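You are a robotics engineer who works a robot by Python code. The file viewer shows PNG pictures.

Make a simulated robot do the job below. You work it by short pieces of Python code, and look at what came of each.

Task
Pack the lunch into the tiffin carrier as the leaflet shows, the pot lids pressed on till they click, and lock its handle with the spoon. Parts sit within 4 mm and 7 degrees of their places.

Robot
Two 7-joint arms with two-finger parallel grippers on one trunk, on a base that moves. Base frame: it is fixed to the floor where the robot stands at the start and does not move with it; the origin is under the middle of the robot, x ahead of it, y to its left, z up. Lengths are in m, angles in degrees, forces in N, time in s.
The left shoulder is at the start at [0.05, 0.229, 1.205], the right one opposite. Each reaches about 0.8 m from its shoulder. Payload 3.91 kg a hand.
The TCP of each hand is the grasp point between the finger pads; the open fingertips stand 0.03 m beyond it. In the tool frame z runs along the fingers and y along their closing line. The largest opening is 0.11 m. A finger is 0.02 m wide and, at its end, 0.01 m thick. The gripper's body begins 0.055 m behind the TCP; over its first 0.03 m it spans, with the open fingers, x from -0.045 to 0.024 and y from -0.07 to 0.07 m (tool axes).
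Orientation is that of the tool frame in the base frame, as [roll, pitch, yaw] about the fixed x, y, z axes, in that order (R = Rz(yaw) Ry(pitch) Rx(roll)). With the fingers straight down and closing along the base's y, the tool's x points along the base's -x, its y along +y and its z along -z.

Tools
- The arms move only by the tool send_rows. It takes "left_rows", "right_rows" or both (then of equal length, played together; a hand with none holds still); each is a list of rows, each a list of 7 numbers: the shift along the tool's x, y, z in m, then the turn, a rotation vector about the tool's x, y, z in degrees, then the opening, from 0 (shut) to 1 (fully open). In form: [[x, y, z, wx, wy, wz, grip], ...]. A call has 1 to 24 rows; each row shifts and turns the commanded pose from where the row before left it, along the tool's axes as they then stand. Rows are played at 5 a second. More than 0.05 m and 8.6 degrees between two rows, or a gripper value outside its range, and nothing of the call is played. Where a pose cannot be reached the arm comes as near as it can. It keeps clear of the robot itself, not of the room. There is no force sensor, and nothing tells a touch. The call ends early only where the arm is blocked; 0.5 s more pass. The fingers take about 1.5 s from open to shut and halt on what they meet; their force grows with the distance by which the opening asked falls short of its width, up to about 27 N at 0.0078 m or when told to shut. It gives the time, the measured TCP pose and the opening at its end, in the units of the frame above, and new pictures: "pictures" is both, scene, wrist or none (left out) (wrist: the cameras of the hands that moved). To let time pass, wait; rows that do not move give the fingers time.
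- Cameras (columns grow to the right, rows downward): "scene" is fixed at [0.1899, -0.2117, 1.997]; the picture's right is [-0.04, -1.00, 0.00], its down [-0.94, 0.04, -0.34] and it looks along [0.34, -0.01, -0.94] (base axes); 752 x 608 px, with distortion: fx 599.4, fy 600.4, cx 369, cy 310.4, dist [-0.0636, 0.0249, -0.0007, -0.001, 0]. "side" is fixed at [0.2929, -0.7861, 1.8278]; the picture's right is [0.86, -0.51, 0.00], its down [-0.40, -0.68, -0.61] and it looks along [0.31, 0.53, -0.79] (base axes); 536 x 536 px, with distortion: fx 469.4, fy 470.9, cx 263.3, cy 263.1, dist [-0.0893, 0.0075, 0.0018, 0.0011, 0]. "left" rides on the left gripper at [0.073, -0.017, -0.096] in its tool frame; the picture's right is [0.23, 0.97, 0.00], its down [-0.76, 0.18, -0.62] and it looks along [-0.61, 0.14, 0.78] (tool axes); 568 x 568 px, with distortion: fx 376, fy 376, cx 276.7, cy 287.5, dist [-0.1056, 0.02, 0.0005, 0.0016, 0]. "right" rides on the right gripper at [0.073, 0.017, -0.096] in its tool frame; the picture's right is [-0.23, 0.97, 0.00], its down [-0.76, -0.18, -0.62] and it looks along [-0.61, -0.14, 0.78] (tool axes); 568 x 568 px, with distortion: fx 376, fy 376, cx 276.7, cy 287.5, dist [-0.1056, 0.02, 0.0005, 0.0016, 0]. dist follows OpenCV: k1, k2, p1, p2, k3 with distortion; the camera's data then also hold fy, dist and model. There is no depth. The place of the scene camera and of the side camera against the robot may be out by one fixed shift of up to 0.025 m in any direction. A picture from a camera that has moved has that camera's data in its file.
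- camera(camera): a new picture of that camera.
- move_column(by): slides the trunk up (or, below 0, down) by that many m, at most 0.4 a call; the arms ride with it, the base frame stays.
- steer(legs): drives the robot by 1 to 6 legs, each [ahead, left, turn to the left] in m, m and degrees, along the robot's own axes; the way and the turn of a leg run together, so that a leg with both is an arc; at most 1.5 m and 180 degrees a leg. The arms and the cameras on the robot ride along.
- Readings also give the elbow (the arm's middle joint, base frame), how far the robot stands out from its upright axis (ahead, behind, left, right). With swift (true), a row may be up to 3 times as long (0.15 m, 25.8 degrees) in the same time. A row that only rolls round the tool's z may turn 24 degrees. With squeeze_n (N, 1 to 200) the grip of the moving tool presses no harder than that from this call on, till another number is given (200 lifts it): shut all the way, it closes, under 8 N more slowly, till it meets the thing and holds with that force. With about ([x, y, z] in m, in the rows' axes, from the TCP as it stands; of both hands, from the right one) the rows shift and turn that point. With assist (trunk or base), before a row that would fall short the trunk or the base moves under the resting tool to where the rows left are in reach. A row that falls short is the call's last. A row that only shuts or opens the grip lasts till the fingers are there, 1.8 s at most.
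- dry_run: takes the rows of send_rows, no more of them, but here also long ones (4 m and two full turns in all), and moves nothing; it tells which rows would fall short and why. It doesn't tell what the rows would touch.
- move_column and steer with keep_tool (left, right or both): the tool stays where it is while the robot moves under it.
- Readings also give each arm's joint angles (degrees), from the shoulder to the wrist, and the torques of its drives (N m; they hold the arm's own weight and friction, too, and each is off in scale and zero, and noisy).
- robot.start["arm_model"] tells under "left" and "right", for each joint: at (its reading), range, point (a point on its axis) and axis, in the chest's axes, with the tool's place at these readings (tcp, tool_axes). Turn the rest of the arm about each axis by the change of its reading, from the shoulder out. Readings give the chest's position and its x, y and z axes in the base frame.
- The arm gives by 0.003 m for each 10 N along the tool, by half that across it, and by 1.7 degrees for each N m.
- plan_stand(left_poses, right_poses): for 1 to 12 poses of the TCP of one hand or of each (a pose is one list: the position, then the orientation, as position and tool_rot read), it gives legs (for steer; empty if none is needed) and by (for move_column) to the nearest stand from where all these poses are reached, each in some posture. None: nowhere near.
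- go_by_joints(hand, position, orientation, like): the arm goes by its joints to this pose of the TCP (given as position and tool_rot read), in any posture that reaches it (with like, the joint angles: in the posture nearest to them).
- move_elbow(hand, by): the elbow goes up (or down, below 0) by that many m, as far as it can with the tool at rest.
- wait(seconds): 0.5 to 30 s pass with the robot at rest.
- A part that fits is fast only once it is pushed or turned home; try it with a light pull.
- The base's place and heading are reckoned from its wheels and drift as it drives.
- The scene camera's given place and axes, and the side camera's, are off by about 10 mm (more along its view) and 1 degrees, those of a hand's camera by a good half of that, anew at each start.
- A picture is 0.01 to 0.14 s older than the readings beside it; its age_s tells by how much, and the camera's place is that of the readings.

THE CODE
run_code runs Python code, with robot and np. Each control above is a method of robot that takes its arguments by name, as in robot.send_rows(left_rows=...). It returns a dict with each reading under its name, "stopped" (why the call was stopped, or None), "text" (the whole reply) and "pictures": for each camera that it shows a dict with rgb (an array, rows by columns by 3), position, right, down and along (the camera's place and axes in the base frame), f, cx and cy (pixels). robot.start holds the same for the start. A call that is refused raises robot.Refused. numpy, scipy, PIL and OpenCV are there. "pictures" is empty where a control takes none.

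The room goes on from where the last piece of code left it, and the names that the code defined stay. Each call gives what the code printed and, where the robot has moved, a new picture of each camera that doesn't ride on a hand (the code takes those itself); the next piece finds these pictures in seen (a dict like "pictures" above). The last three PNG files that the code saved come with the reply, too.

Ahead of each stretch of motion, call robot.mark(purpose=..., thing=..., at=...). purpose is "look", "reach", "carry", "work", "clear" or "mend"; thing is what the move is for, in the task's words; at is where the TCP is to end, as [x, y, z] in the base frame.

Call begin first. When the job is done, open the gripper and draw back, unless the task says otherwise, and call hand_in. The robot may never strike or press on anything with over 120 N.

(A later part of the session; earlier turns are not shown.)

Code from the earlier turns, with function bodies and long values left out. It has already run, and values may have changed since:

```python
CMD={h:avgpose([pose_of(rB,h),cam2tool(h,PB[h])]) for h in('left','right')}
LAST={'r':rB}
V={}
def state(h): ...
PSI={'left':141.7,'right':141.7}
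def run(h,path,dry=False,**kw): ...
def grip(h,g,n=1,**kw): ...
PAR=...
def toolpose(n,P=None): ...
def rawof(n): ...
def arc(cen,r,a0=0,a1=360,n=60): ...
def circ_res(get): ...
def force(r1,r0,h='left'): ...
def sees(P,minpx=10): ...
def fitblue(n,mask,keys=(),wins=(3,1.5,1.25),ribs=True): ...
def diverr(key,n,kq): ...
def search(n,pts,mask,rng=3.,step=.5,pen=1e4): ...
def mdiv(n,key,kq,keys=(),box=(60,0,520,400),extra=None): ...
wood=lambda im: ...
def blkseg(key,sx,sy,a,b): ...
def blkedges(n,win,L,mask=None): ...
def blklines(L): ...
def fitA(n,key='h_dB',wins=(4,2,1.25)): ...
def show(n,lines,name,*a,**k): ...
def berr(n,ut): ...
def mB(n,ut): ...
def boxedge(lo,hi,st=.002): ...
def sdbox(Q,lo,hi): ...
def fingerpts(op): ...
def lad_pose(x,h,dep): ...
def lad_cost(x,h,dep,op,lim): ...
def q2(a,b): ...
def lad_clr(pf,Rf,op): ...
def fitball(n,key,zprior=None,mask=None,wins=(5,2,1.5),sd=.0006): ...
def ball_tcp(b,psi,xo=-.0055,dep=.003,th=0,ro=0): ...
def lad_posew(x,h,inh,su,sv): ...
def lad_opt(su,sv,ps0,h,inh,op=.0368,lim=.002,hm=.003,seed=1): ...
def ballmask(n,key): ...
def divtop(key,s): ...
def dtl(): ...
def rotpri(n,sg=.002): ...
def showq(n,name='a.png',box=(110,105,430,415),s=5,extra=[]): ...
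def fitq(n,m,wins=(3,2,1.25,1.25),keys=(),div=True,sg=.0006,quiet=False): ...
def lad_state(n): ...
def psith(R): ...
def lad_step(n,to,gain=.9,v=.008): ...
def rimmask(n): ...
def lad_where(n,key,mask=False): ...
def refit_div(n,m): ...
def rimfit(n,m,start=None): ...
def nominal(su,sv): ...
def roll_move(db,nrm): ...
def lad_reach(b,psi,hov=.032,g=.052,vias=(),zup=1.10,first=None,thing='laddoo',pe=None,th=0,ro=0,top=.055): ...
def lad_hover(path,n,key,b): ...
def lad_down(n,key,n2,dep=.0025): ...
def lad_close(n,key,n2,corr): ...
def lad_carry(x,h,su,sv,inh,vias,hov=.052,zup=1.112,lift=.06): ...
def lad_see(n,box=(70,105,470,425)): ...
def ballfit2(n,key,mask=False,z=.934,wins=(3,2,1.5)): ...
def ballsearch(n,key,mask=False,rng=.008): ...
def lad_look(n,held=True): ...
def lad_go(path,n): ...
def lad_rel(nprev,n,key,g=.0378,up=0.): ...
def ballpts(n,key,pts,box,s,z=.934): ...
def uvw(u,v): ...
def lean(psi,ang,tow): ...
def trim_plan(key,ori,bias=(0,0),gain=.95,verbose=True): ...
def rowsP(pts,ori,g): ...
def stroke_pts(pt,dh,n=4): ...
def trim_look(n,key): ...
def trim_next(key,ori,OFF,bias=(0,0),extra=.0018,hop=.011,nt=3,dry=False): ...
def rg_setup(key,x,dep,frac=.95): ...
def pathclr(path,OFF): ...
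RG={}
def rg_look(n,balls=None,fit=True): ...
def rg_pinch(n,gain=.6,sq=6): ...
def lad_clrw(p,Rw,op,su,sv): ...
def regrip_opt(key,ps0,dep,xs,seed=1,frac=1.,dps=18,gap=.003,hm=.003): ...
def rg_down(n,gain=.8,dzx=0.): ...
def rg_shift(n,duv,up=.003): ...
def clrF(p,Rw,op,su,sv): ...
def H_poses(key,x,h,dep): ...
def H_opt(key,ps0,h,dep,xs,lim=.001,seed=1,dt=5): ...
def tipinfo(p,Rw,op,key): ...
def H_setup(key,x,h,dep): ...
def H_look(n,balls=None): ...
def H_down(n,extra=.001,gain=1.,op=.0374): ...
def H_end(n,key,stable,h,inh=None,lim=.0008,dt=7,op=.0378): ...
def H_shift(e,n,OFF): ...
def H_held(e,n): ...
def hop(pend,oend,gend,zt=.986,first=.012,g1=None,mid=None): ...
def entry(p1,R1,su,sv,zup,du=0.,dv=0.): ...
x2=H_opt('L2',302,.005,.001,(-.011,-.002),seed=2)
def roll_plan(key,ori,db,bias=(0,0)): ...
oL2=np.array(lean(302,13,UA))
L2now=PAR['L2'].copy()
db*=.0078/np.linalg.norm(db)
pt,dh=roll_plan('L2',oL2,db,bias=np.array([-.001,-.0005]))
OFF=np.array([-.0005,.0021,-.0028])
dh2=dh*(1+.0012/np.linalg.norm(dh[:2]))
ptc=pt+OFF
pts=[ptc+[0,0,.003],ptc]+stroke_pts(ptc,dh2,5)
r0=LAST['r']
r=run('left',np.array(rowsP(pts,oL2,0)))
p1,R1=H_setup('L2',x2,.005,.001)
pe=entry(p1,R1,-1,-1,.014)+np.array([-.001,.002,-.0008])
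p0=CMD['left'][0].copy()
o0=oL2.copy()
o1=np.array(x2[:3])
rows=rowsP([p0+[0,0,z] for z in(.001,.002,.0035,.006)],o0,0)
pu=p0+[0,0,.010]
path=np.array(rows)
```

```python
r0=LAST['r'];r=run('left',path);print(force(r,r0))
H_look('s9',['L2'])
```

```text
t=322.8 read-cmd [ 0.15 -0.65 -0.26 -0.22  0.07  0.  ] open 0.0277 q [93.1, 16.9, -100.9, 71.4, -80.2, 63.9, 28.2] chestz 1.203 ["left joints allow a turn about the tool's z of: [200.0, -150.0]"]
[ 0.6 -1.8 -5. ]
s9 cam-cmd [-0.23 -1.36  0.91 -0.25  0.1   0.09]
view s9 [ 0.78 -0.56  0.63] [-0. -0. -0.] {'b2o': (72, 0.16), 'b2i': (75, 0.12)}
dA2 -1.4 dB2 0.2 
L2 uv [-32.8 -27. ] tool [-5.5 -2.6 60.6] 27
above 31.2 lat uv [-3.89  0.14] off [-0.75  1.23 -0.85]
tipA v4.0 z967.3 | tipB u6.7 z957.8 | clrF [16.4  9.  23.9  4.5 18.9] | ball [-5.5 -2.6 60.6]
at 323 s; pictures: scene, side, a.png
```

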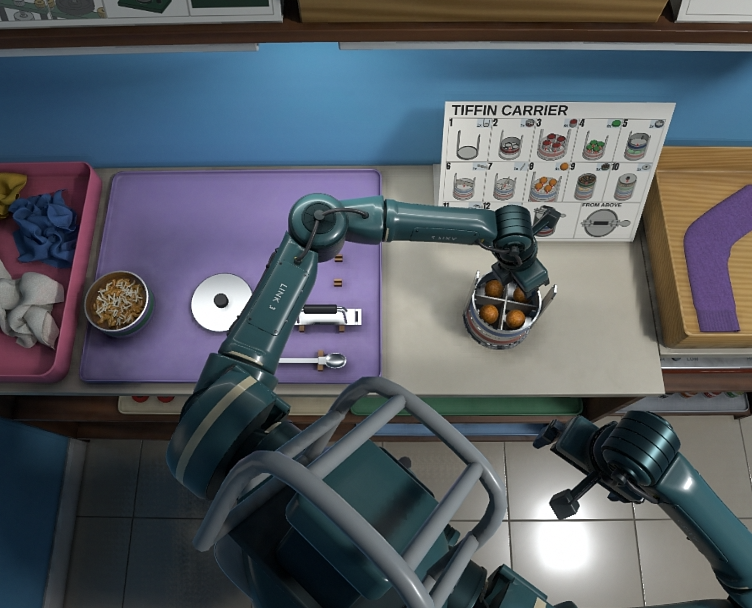

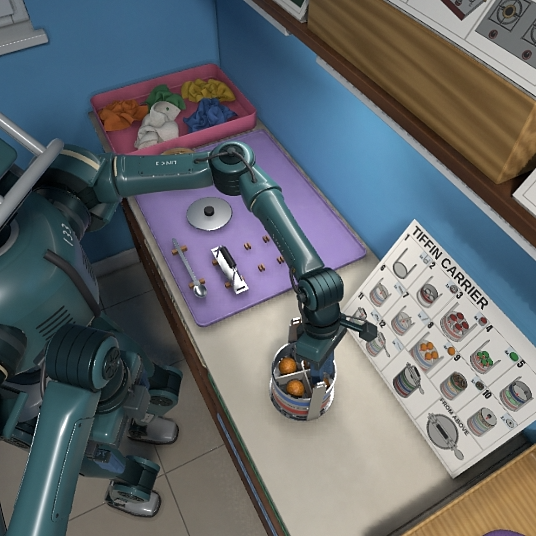

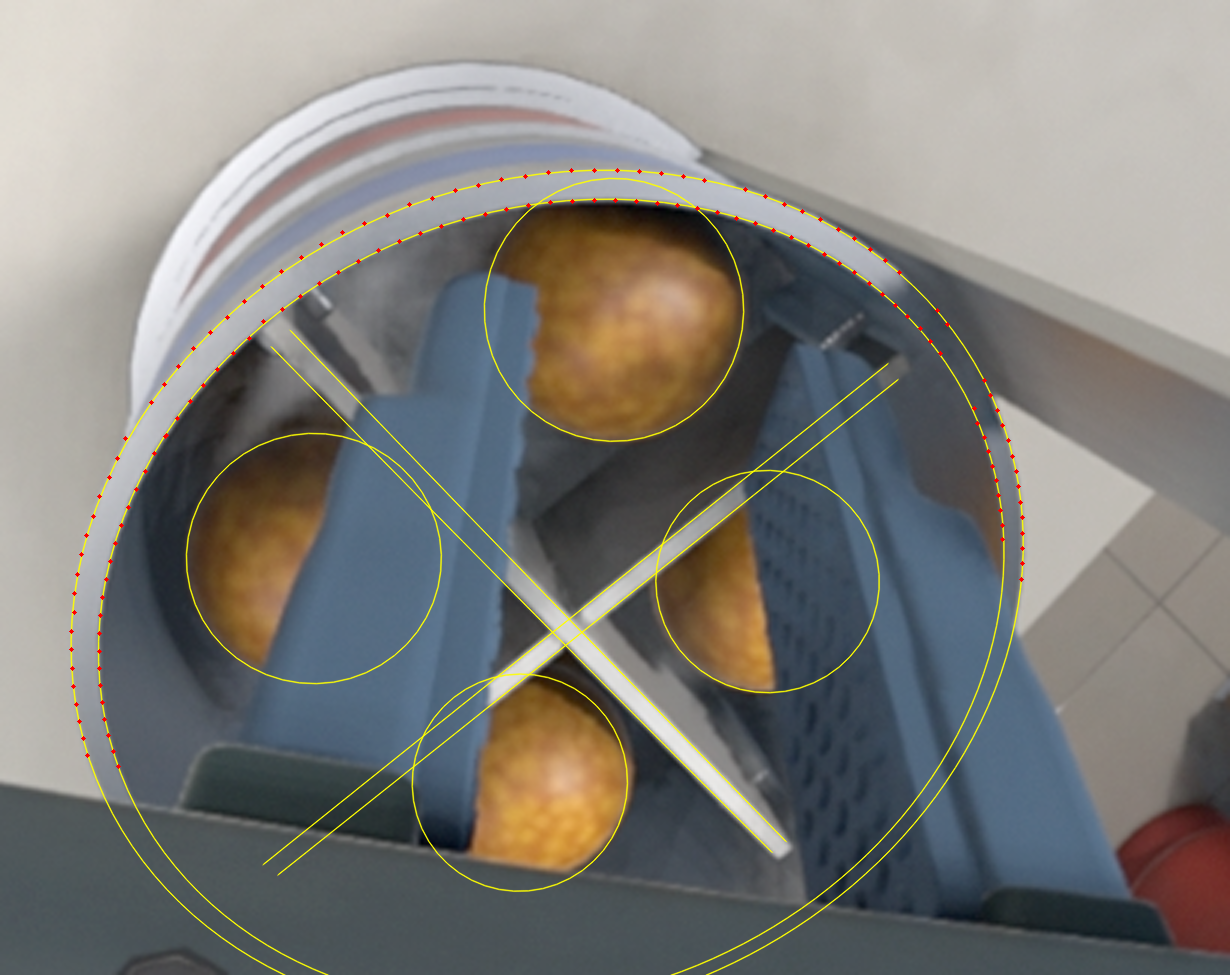

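```python
p1,R1=H_setup('L2',x2,.005,.001)
pa=p1-R1[:,2]*.0105
print(tipinfo(p1,R1,.0372,'L2'))
p0,Rw0=toolpose('s9')
for s in np.linspace(0,1,7):
    print(round(s,2),tipinfo(p0+(pa-p0)*s,Rw0,round(.028+.005*max(0,(s-.5)*2),4),'L2'))
```

```text
tipA v0.7 z937.0 | tipB u9.9 z925.7 | clrF [ 0.1  0.2  2.3 -0.5  5.7] | ball [-2.7 -0.  29. ]
0.0 tipA v3.9 z967.3 | tipB u6.6 z957.7 | clrF [16.4  8.9 23.8  4.5 18.9] | ball [-5.5 -2.6 60.6]
0.17 tipA v3.9 z963.8 | tipB u7.1 z954.2 | clrF [13.   7.2 21.   4.  17.4] | ball [-5.  -2.1 57.1]
0.33 tipA v4.0 z960.3 | tipB u7.6 z950.7 | clrF [ 9.7  6.6 18.3  3.8 14.3] | ball [-4.6 -1.7 53.5]
0.5 tipA v4.0 z956.7 | tipB u8.1 z947.1 | clrF [ 6.5  6.  16.   3.6 11.4] | ball [-4.1 -1.3 50. ]
0.67 tipA v3.4 z953.4 | tipB u8.1 z943.4 | clrF [ 3.6  4.8 13.4  3.   9.1] | ball [-3.6 -0.9 46.5]
0.83 tipA v2.8 z950.0 | tipB u8.1 z939.7 | clrF [ 2.3  3.6 11.6  2.4  7.8] | ball [-3.2 -0.5 43. ]
1.0 tipA v2.2 z946.6 | tipB u8.1 z936.0 | clrF [ 1.6  2.5 10.6  1.8  7.9] | ball [-2.7 -0.1 39.5]
at 323 s; pictures: none, as the robot has not moved
```

```python
OFF=np.array([-.0009,.002,-.0019])
p0=CMD['left'][0].copy();o1=np.array(x2[:3])
rows=[np.r_[p0+(pa+OFF-p0)*[sx,sx,sz],o1,g] for sx,sz,g in((.4,.15,.028),(.7,.45,.028),(.92,.75,.028),(1,.92,.0285),(1,1,.033))]
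r0=LAST['r'];r=run('left',np.array(rows));print(force(r,r0))
H_look('s10',['L2'])
```

```text
t=324.3 read-cmd [-0.15 -3.65  0.97 -0.13  0.12  0.  ] open 0.0326 q [90.8, 15.8, -101.6, 69.7, -81.3, 62.1, 27.7] chestz 1.203 ["left joints allow a turn about the tool's z of: [200.0, -150.0]"]
[ 0.3 -1.7 -1.2]
s10 cam-cmd [-0.35 -2.71  1.42 -0.17  0.14  0.19]
view s10 [ 1.32 -0.38  0.02] [-0.    0.01 -0.  ] {'b2o': (67, 0.19), 'b2i': (61, 0.12)}
dA2 0.2 dB2 0.0 
L2 uv [-32.9 -27. ] tool [-2.9  0.2 38.4] 34
above 8.9 lat uv [-0.04 -0.35] off [-1.15  2.5  -0.81]
tipA v2.7 z945.5 | tipB u8.6 z935.0 | clrF [ 2.1  2.7 10.8  1.4  7.8] | ball [-2.9  0.2 38.4]
at 324 s; pictures: scene, side, a.png
```

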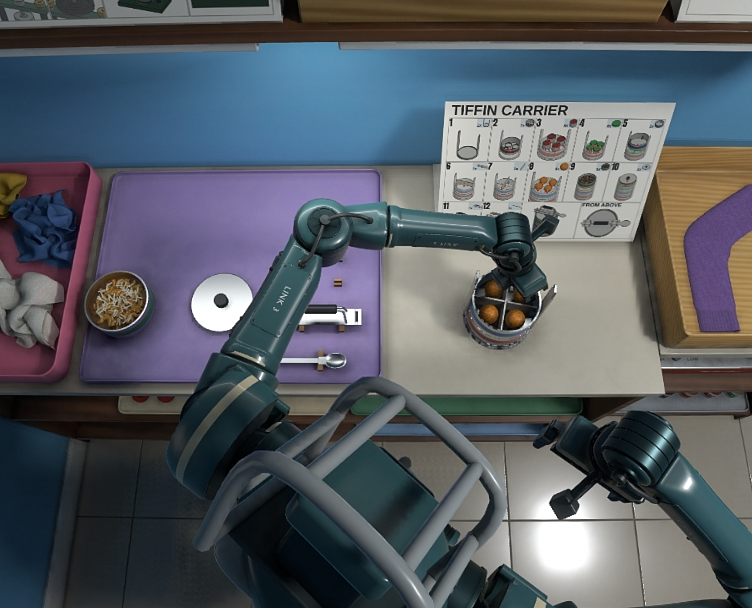

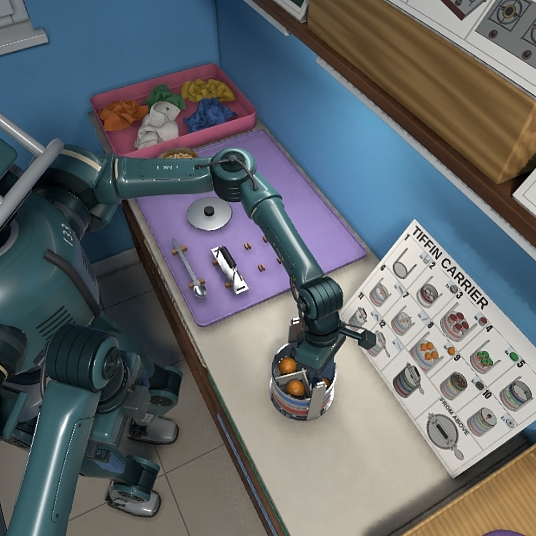

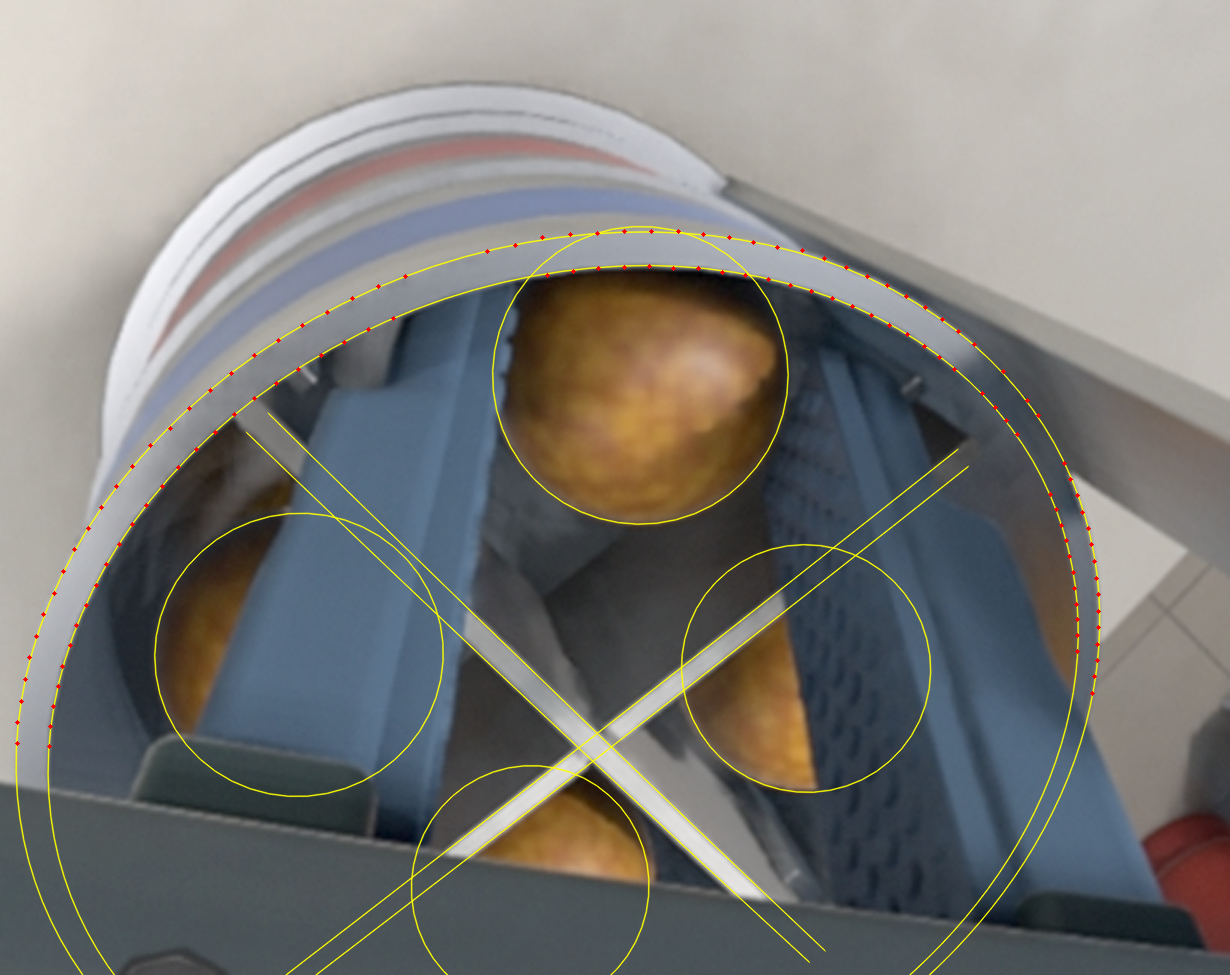

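```python
ST2=PAR['L2'].copy()
H_down('s11',extra=.0008)
```

```text
[-2.8  0.4 -9.7]
t=325.5 read-cmd [ 0.83 -1.26  2.51 -0.13  0.12  0.3 ] open 0.0374 q [90.0, 15.4, -101.9, 69.2, -81.8, 61.2, 27.8] chestz 1.203 ["left joints allow a turn about the tool's z of: [200.0, -150.0]"]
[-0.8  3.8  5.9]
s11 cam-cmd [-0.63 -2.17  4.43 -0.32  0.08  0.36]
view s11 [ 0.96 -0.18  0.94] [-0.    0.01 -0.  ] {'b2o': (61, 0.2), 'b2i': (53, 0.1)}
dA2 1.0 dB2 -0.2 
L2 uv [-33. -27.] tool [-2.   0.1 30.9] 35
above 1.6 lat uv [0.59 0.31] off [-1.03  1.32 -3.26]
tipA v0.3 z938.7 | tipB u8.8 z927.2 | clrF [-0.4  0.5  3.7  0.3  7.7] | ball [-2.   0.1 30.9]
at 326 s; pictures: scene, side, a.png
```

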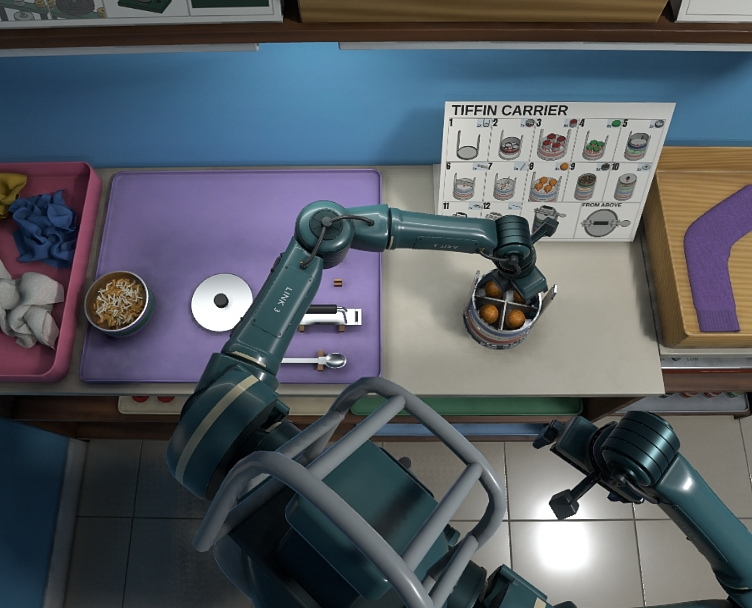

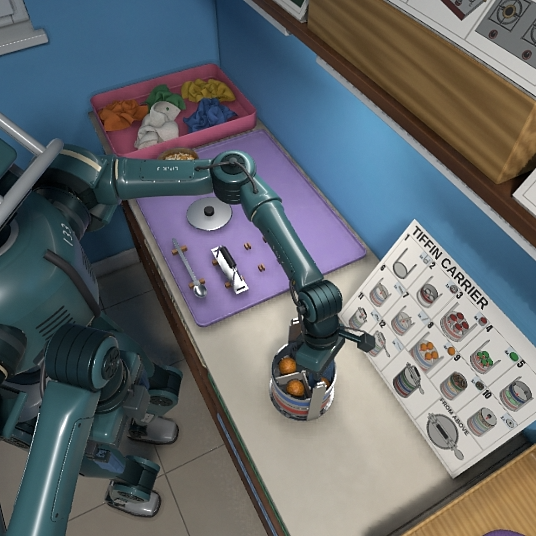

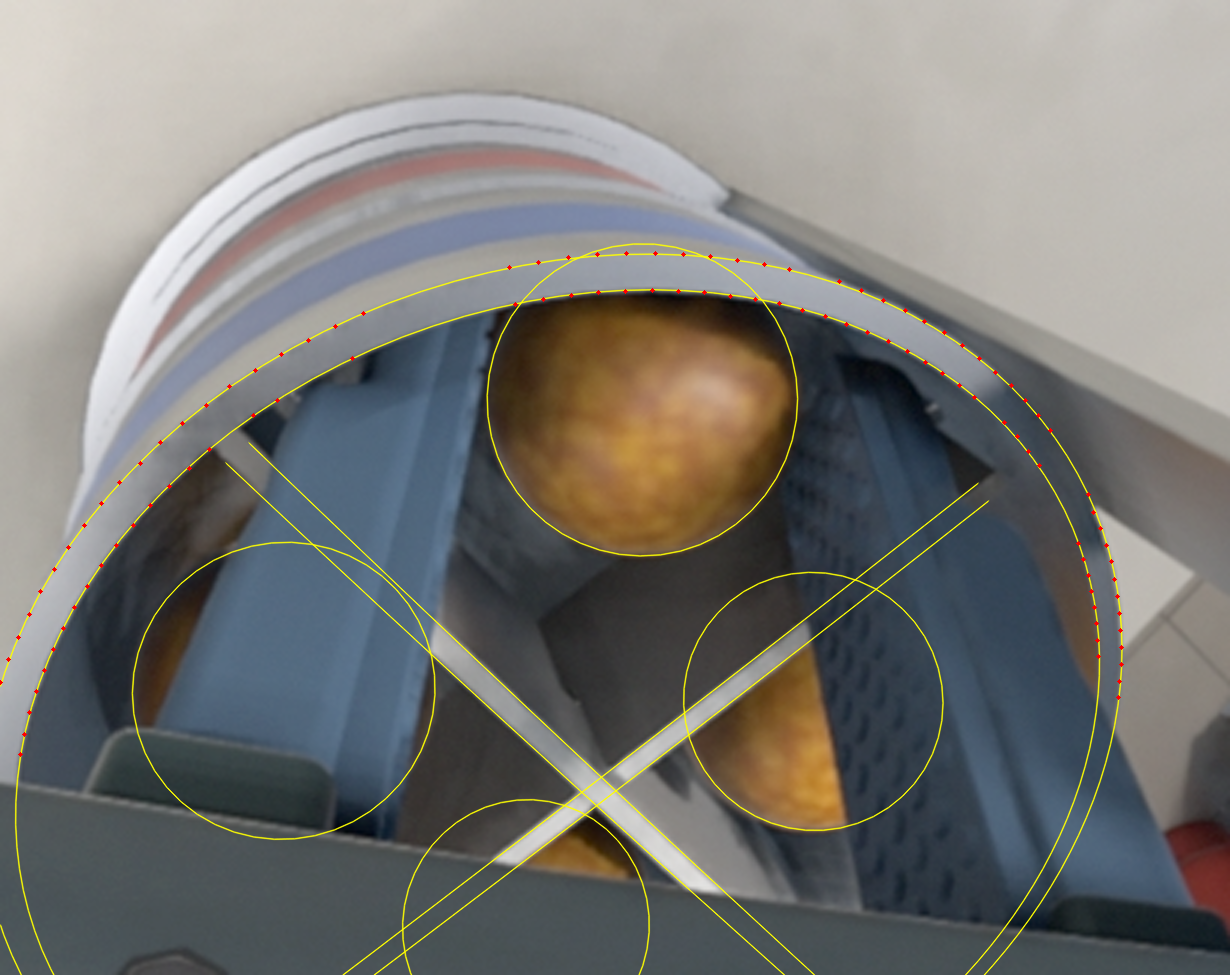

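```python
p0=CMD['left'][0].copy();o=(PSI['left'],*state('left')[2:])
r0=LAST['r'];r=run('left',np.array(rowsP([p0-[0,0,.0004]],o,0)*3),squeeze_n=8);print(force(r,r0))
H_look('s12',['L2'])
p,Rw=toolpose('s12');inh=(PAR['L2']-p)@Rw;inh[1]=0;PAR['L2']=p+Rw@inh
E={}
for h in(.003,.005,.007,.009):
    E[h]=H_end('s12','L2',ST2,h,inh=inh,lim=.0012)
```

```text
t=326.5 read-cmd [-0.87 -1.86  2.71 -0.31  0.02  0.3 ] open 0.0353 q [90.0, 15.4, -101.9, 69.3, -81.9, 61.1, 27.9] chestz 1.203 ["left joints allow a turn about the tool's z of: [200.0, -150.0]"]
[ 0.3 -2.9 -2.7]
s12 cam-cmd [-0.13 -1.05  3.28 -0.36 -0.06  0.27]
view s12 [ 1.11 -0.61  0.84] [-0.    0.01 -0.  ] {'b2o': (60, 0.14), 'b2i': (55, 0.1)}
dA2 1.0 dB2 -0.4 
L2 uv [-32.9 -27.2] tool [-1.9 -0.3 30. ] 33
above 0.8 lat uv [0.43 0.74] off [-0.78  1.58 -2.83]
tipA v0.9 z937.6 | tipB u9.8 z926.6 | clrF [0.3 1.1 3.5 0.6 7. ] | ball [-1.9 -0.3 30. ]
0.003 [-2.8  6.6  2.2 -0.3 -1.2] ball [-27.9 -26.7 937. ] rock [2.2 0.8] tipA v-0.1 z940.7 | tipB u3.6 z931.3 | clrF [-0.6 -0.6  6.2 -0.6  2.5] 
0.005 [-2.6  7.   1.  -0.6 -1. ] ball [-28.2 -27.  939. ] rock [2.  1.2] tipA v0.3 z943.4 | tipB u3.9 z932.7 | clrF [-0.3 -0.3  6.3  0.3  2.5] 
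0.007 [-3.2  7.  -0.5 -0.8 -0.9] ball [-28.  -27.2 941. ] rock [1.8 1.5] tipA v0.4 z946.2 | tipB u4.1 z934.0 | clrF [-0.1 -0.1  6.2 -0.1  3.9] 
0.009 [-1.9  7.  -0.1 -0.8 -0.9] ball [-28.1 -27.1 943. ] rock [1.8 1.4] tipA v0.6 z948.0 | tipB u3.8 z936.2 | clrF [0.  0.  6.3 0.6 2.6]
at 327 s; pictures: scene, side, a.png
```

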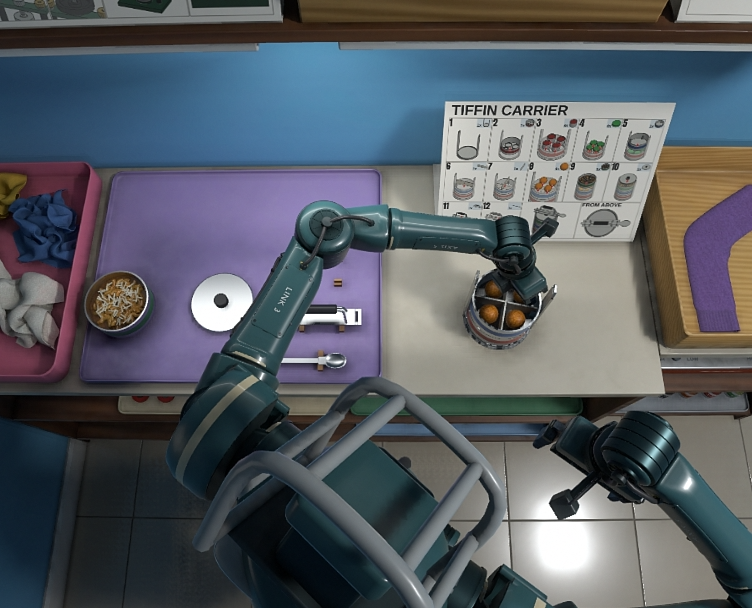

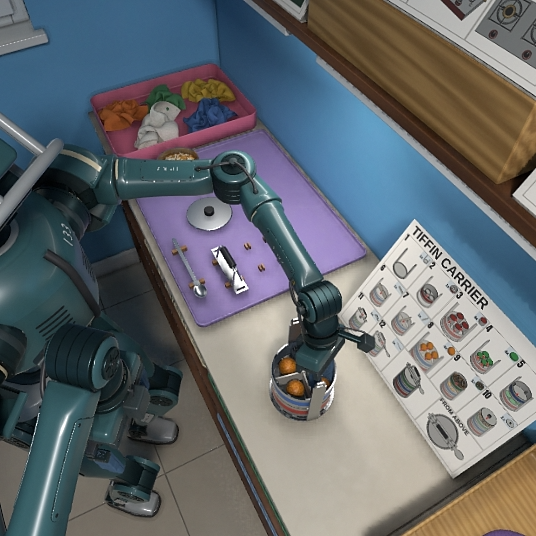

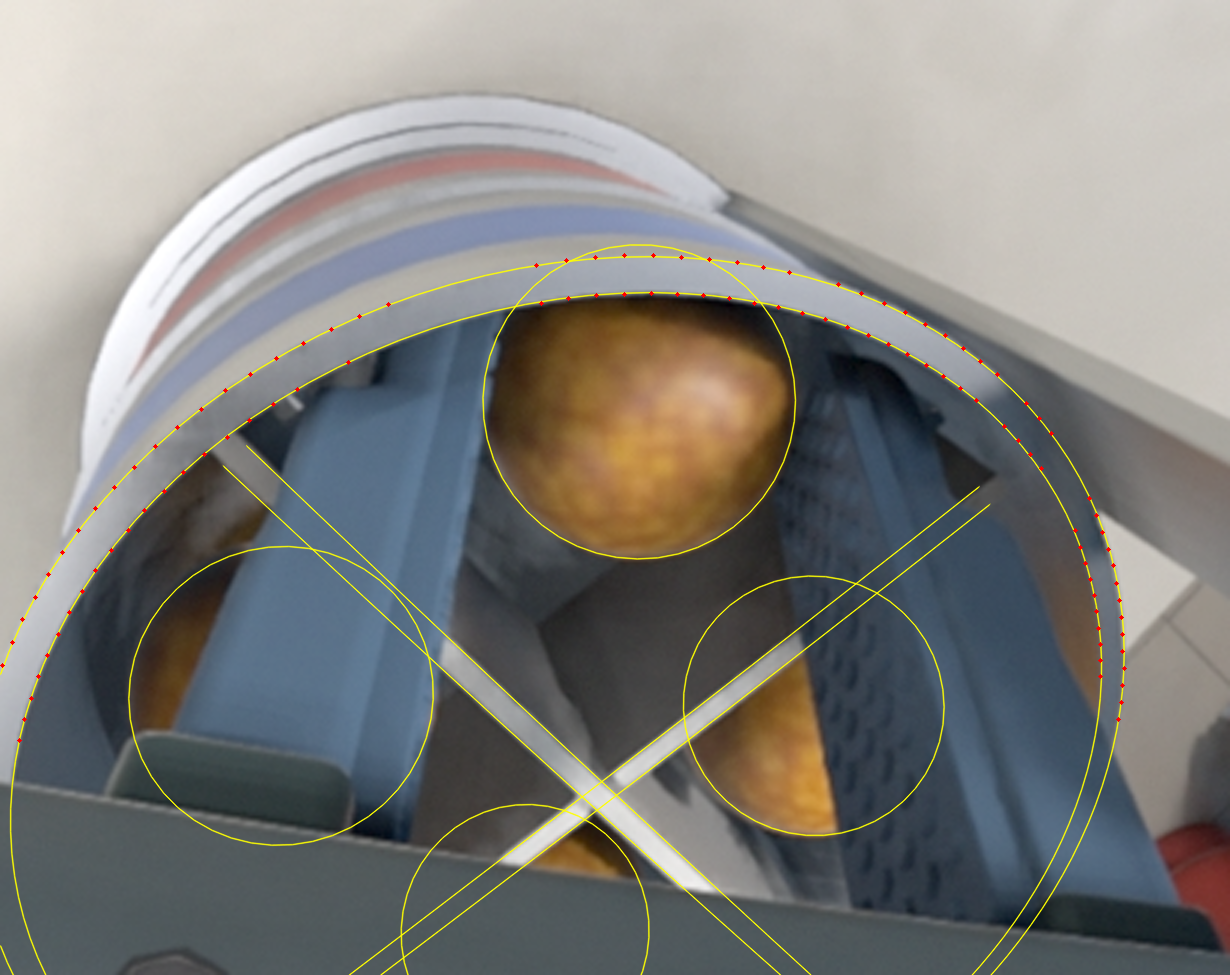

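```python
e=E[.005]
H_shift(e,'s13',np.array([-.0006,.0024,-.0008]))
```

```text
t=327.6 read-cmd [ 0.52 -2.03  1.41  0.02  0.28  0.17] open 0.0353 q [90.1, 10.8, -100.8, 59.9, -76.5, 70.6, 20.5] chestz 1.203 ["left joints allow a turn about the tool's z of: [190.0, -170.0]"]
[-0.  1. -2.]
s13 cam-cmd [-0.39 -3.11  1.25 -0.22  0.15  0.27]
view s13 [ 0.83 -0.83  0.43] [-0.    0.01 -0.  ] {'b2o': (68, 0.18), 'b2i': (59, 0.09)}
dA2 0.8 dB2 0.0 
above 6.4 lat uv [ 3.73 -0.47] off [-0.87  2.54 -1.32]
tipA v1.5 z943.8 | tipB u4.8 z933.4 | clrF [0.9 0.5 7.5 0.9 2.4] | ball [ 0.8  2.6 36.4]
in hand [-1.1 -0.4 29. ] ball [-28.2 -28.6   6.5] will rest at [-26.2 -27.4]
at 328 s; pictures: scene, side, a.png
```

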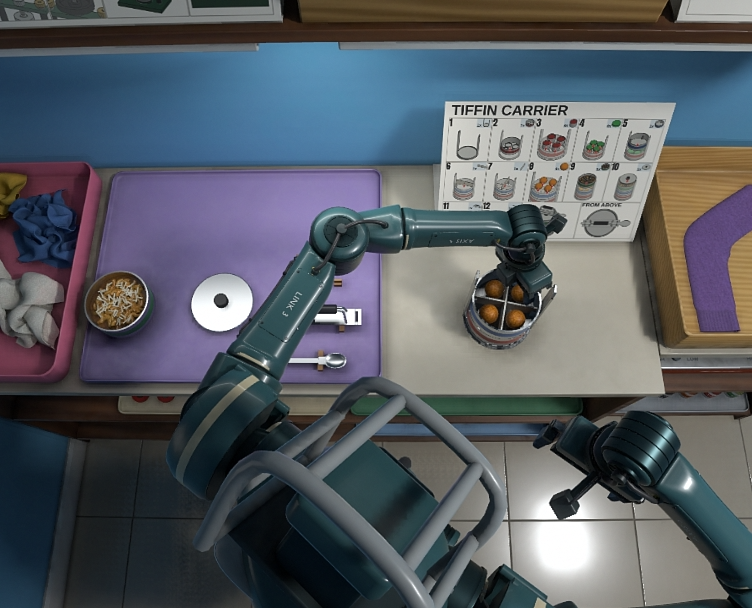

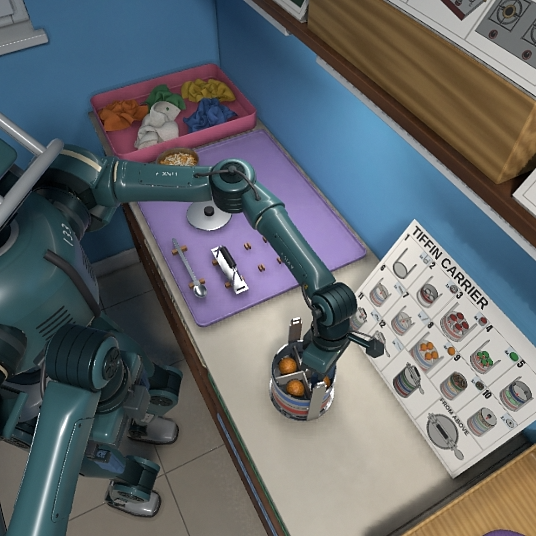

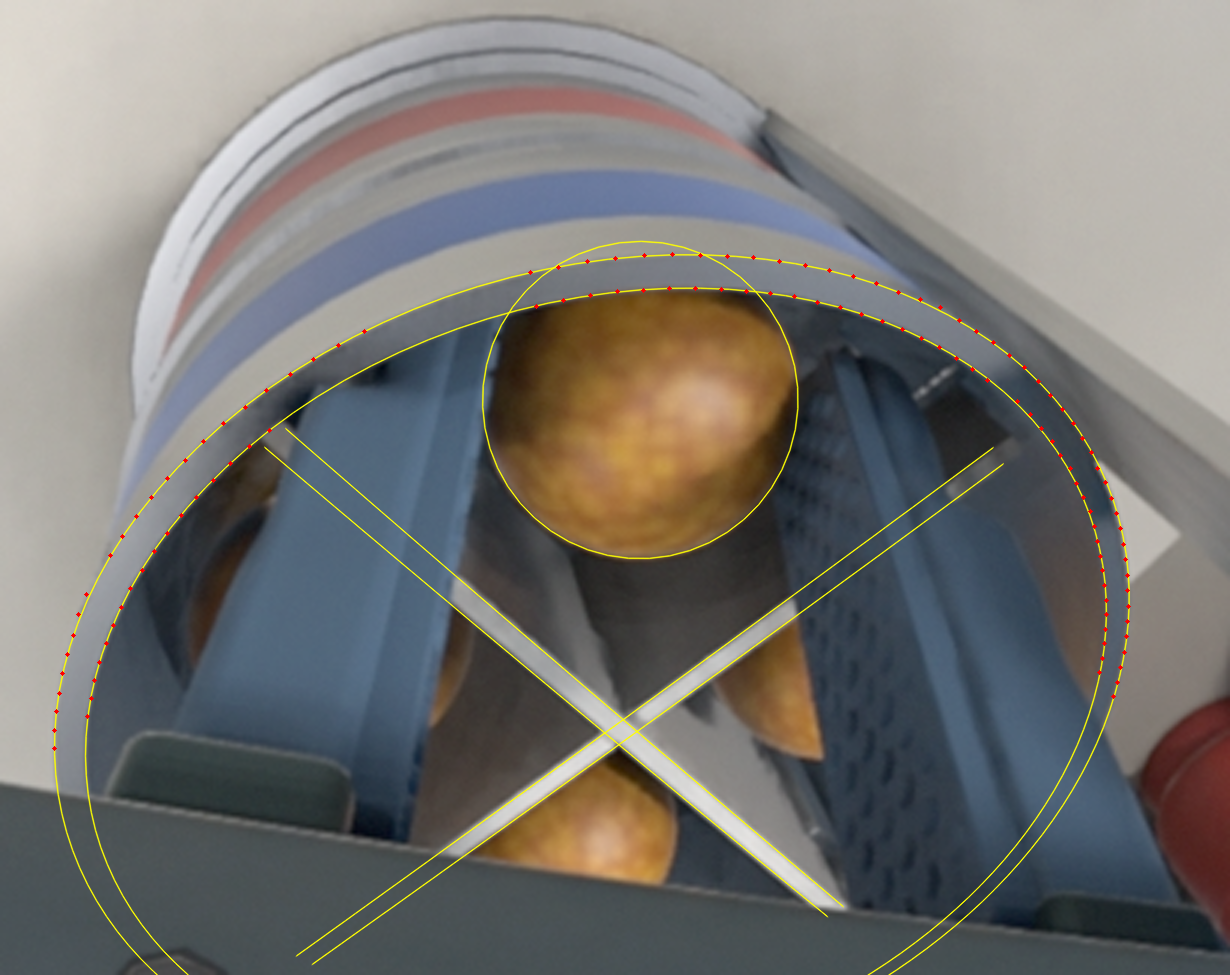

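```python
r0=LAST['r'];r=grip('left',.0383);print(force(r,r0))
PAR['L2']=e['rest'].copy()
H_look('s14',['L2'])
```

```text
t=328.2 read-cmd [ 0.52 -2.03  1.51 -0.02  0.37  0.16] open 0.0383 q [90.1, 10.8, -100.8, 59.8, -76.5, 70.7, 20.4] chestz 1.203 ["left joints allow a turn about the tool's z of: [190.0, -170.0]"]
[ 0.5 -0.3  0.4]
s14 cam-cmd [-0.41 -3.09  1.37 -0.21  0.17  0.26]
view s14 [ 0.79 -0.78  0.37] [-0.    0.01 -0.  ] {'b2o': (65, 0.19), 'b2i': (54, 0.09)}
dA2 0.8 dB2 1.2 
L2 uv [-26.1 -26.2] tool [-5.  -1.1 35. ] 46
above 6.4 lat uv [-3.26 -1.06] off [-0.82  2.49 -1.33]
tipA v0.3 z944.1 | tipB u3.8 z933.1 | clrF [-0.3 -0.4  6.   0.4  2.5] | ball [-5.  -1.1 35. ]
at 328 s; pictures: scene, side, a.png
```

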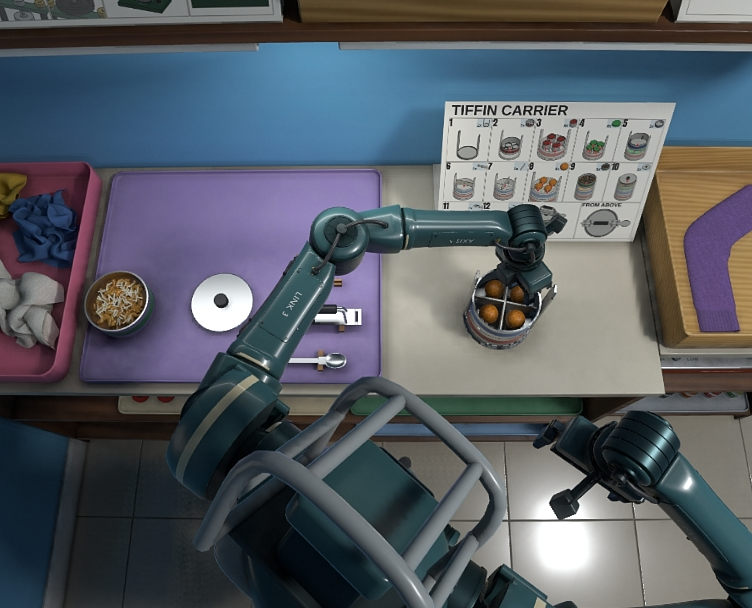

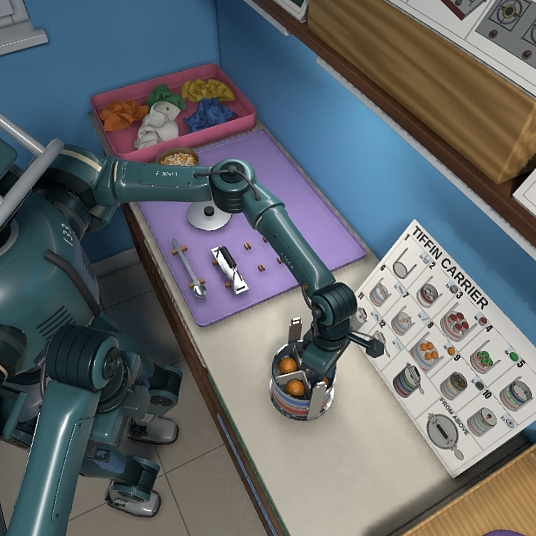

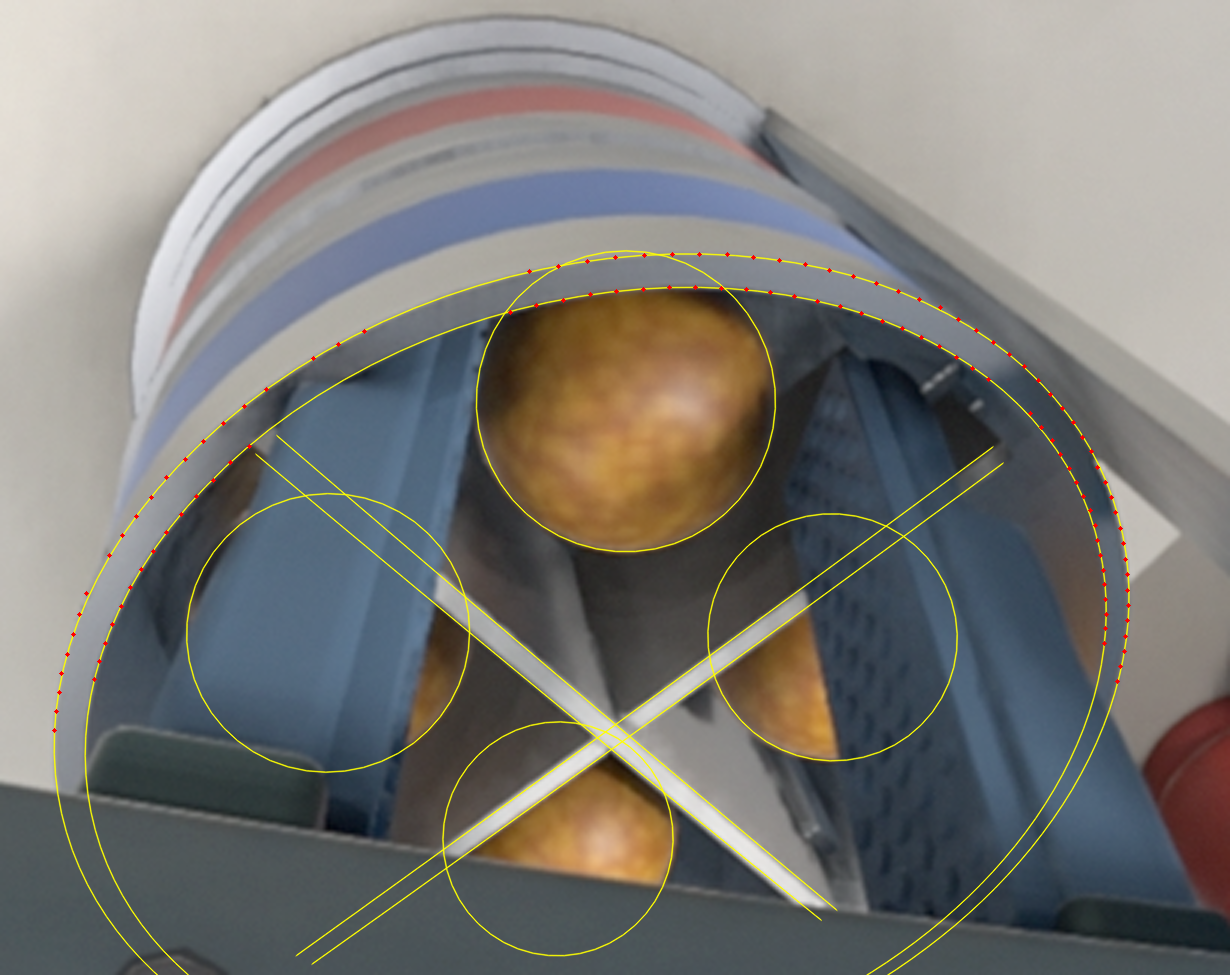

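```python
from PIL import Image
ims=[rawof(n) for n in('q0','q1','p0','l0')]
Image.fromarray(np.vstack([np.hstack(ims[:2]),np.hstack(ims[2:])]).astype(np.uint8)).save('a.png')
Image.fromarray(rawof('q8').astype(np.uint8)).resize((1136,1136),Image.LANCZOS).save('b.png')
sc=seen['scene']['rgb'];Image.fromarray(sc[95:250,435:680]).resize((245*5,155*5),Image.LANCZOS).save('c.png')
```

```text
at 328 s; pictures: a.png, b.png, c.png
```

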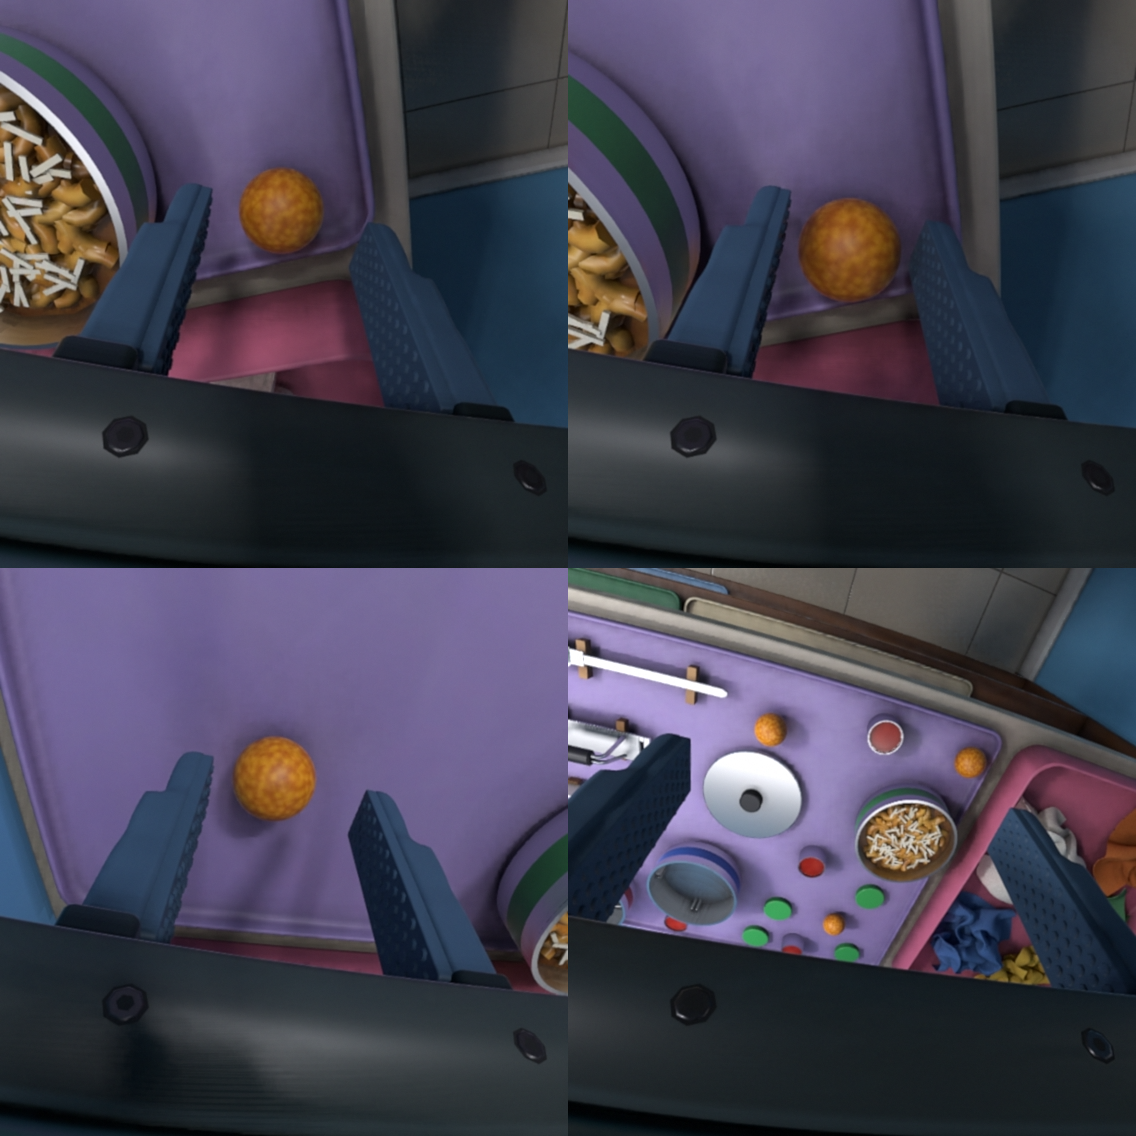

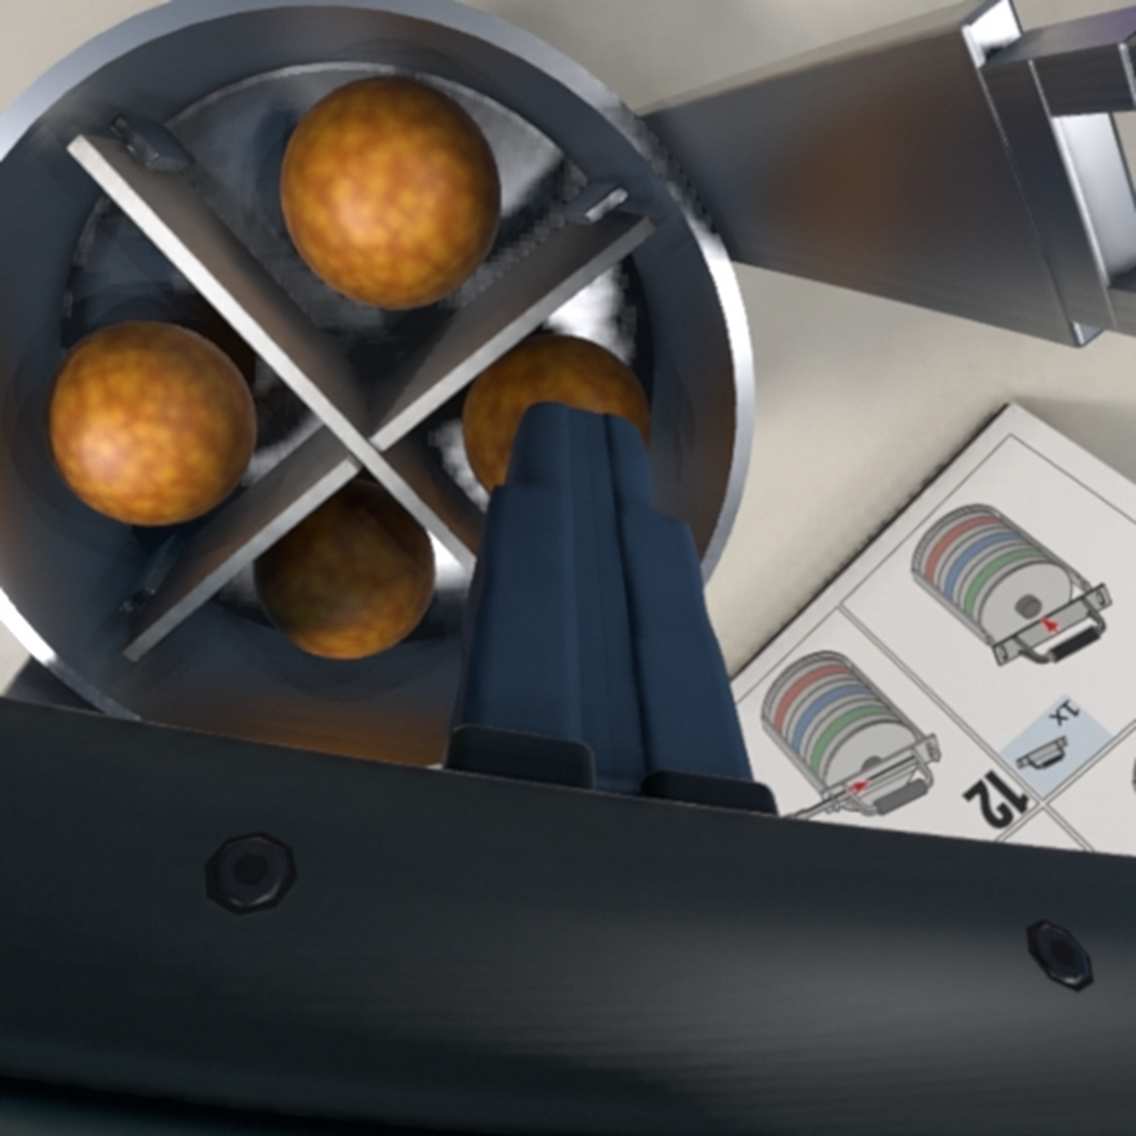

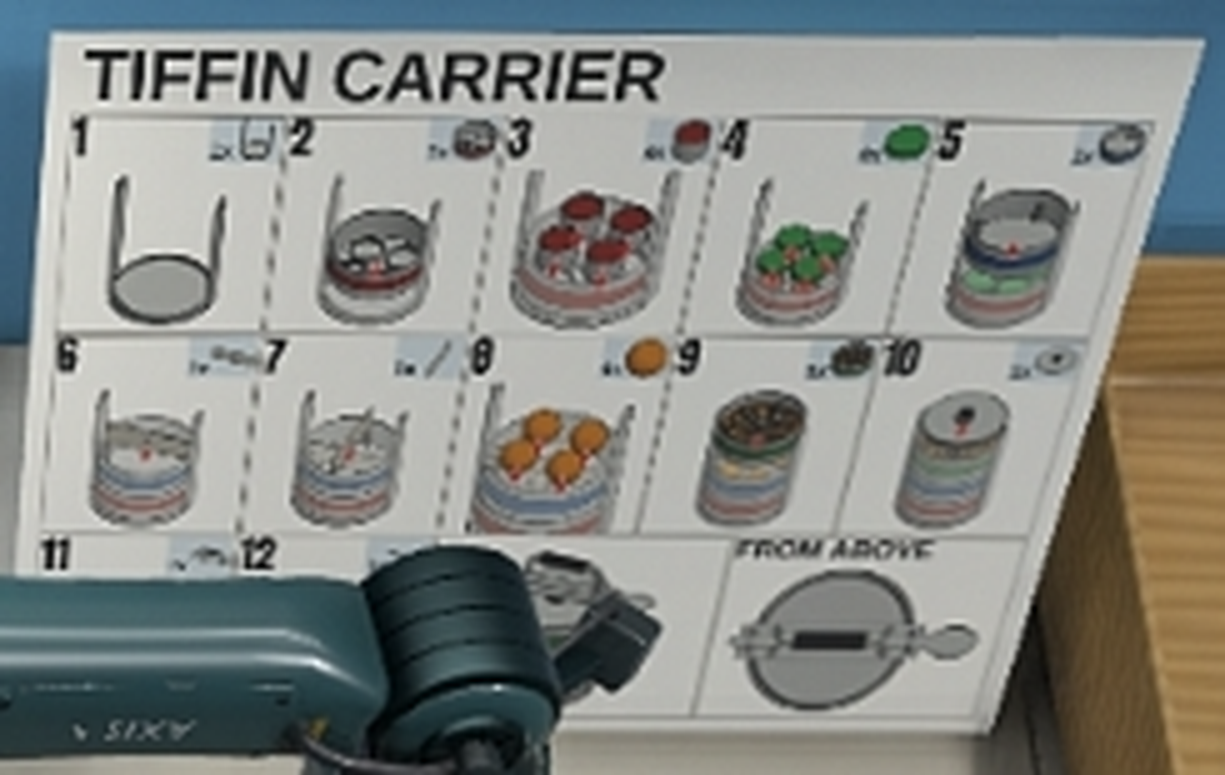

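```python
print(PAR['P_greentop'],PAR['tier_r'],PAR['blue'],PAR['red'])
print(sees(PAR['P_greentop']))
PAR['green']=np.array([.615,.28,.9153])
go_=circ_res(lambda P:(P['green'],P['tier_r'][0]));gi_=circ_res(lambda P:(P['green'],P['tier_r'][1]))
VS=[s[0] for s in sees(PAR['green']) if V[s[0]]['grp']=='B' and V[s[0]]['h']=='left']
print(VS)
show('l0',[arc(PAR['green'],r_) for r_ in PAR['tier_r']],'a.png',(270,190,410,330),8)
show('q0',[arc(PAR['green'],r_) for r_ in PAR['tier_r']],'b.png',(0,0,200,400),3)
```

```text
[0.6164192  0.27448064 0.90426121] [0.06442652 0.0612553 ] [0.77035689 0.01191781 0.91573775] [ 0.82924154 -0.15713033  0.91637314]
[('l0', np.float64(0.49), [333.0, 274.0]), ('sc_a7', np.float64(1.29), [119.0, 299.0]), ('si_a7', np.float64(1.44), [180.0, 163.0]), ('sc_a8', np.float64(1.29), [119.0, 299.0]), ('si_a8', np.float64(1.44), [180.0, 163.0]), ('sc_a11', np.float64(1.29), [119.0, 299.0]), ('si_a11', np.float64(1.44), [180.0, 163.0]), ('d1', np.float64(0.24), [321.0, 351.0]), ('sc_g0', np.float64(1.29), [119.0, 299.0]), ('si_g0', np.float64(1.44), [180.0, 163.0]), ('sc_h0', np.float64(1.29), [119.0, 299.0]), ('si_h0', np.float64(1.44), [180.0, 163.0]), ('sc_i0', np.float64(1.29), [119.0, 299.0]), ('si_i0', np.float64(1.44), [180.0, 163.0]), ('sc_j0', np.float64(1.29), [119.0, 299.0]), ('si_j0', np.float64(1.44), [180.0, 163.0]), ('sc_j3', np.float64(1.29), [119.0, 299.0]), ('si_j3', np.float64(1.44), [180.0, 163.0]), ('sc_k0', np.float64(1.29), [119.0, 299.0]), ('si_k0', np.float64(1.44), [180.0, 163.0]), ('sc_m0', np.float64(1.29), [119.0, 299.0]), ('si_m0', np.float64(1.44), [180.0, 163.0]), ('sc_m3', np.float64(1.29), [119.0, 299.0]), ('si_m3', np.float64(1.44), [180.0, 163.0]), ('sc_n0', np.float64(1.29), [119.0, 299.0]), ('si_n0', np.float64(1.44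), [180.0, 163.0]), ('sc_o0', np.float64(1.29), [119.0, 299.0]), ('si_o0', np.float64(1.44), [180.0, 163.0]), ('sc_p0', np.float64(1.29), [119.0, 299.0]), ('si_p0', np.float64(1.44), [180.0, 163.0]), ('sc_q0', np.float64(1.29), [119.0, 299.0]), ('si_q0', np.float64(1.44), [180.0, 163.0]), ('sc_q10', np.float64(1.29), [119.0, 299.0]), ('si_q10', np.float64(1.44), [180.0, 163.0])]
Traceback (most recent call last):
  File "code261", line 5, in <module>
    VS=[s[0] for s in sees(PAR['green']) if V[s[0]]['grp']=='B' and V[s[0]]['h']=='left']
                                            ~~~~~~~^^^^^^^
KeyError: 'grp'
at 328 s; pictures: none, as the robot has not moved
```

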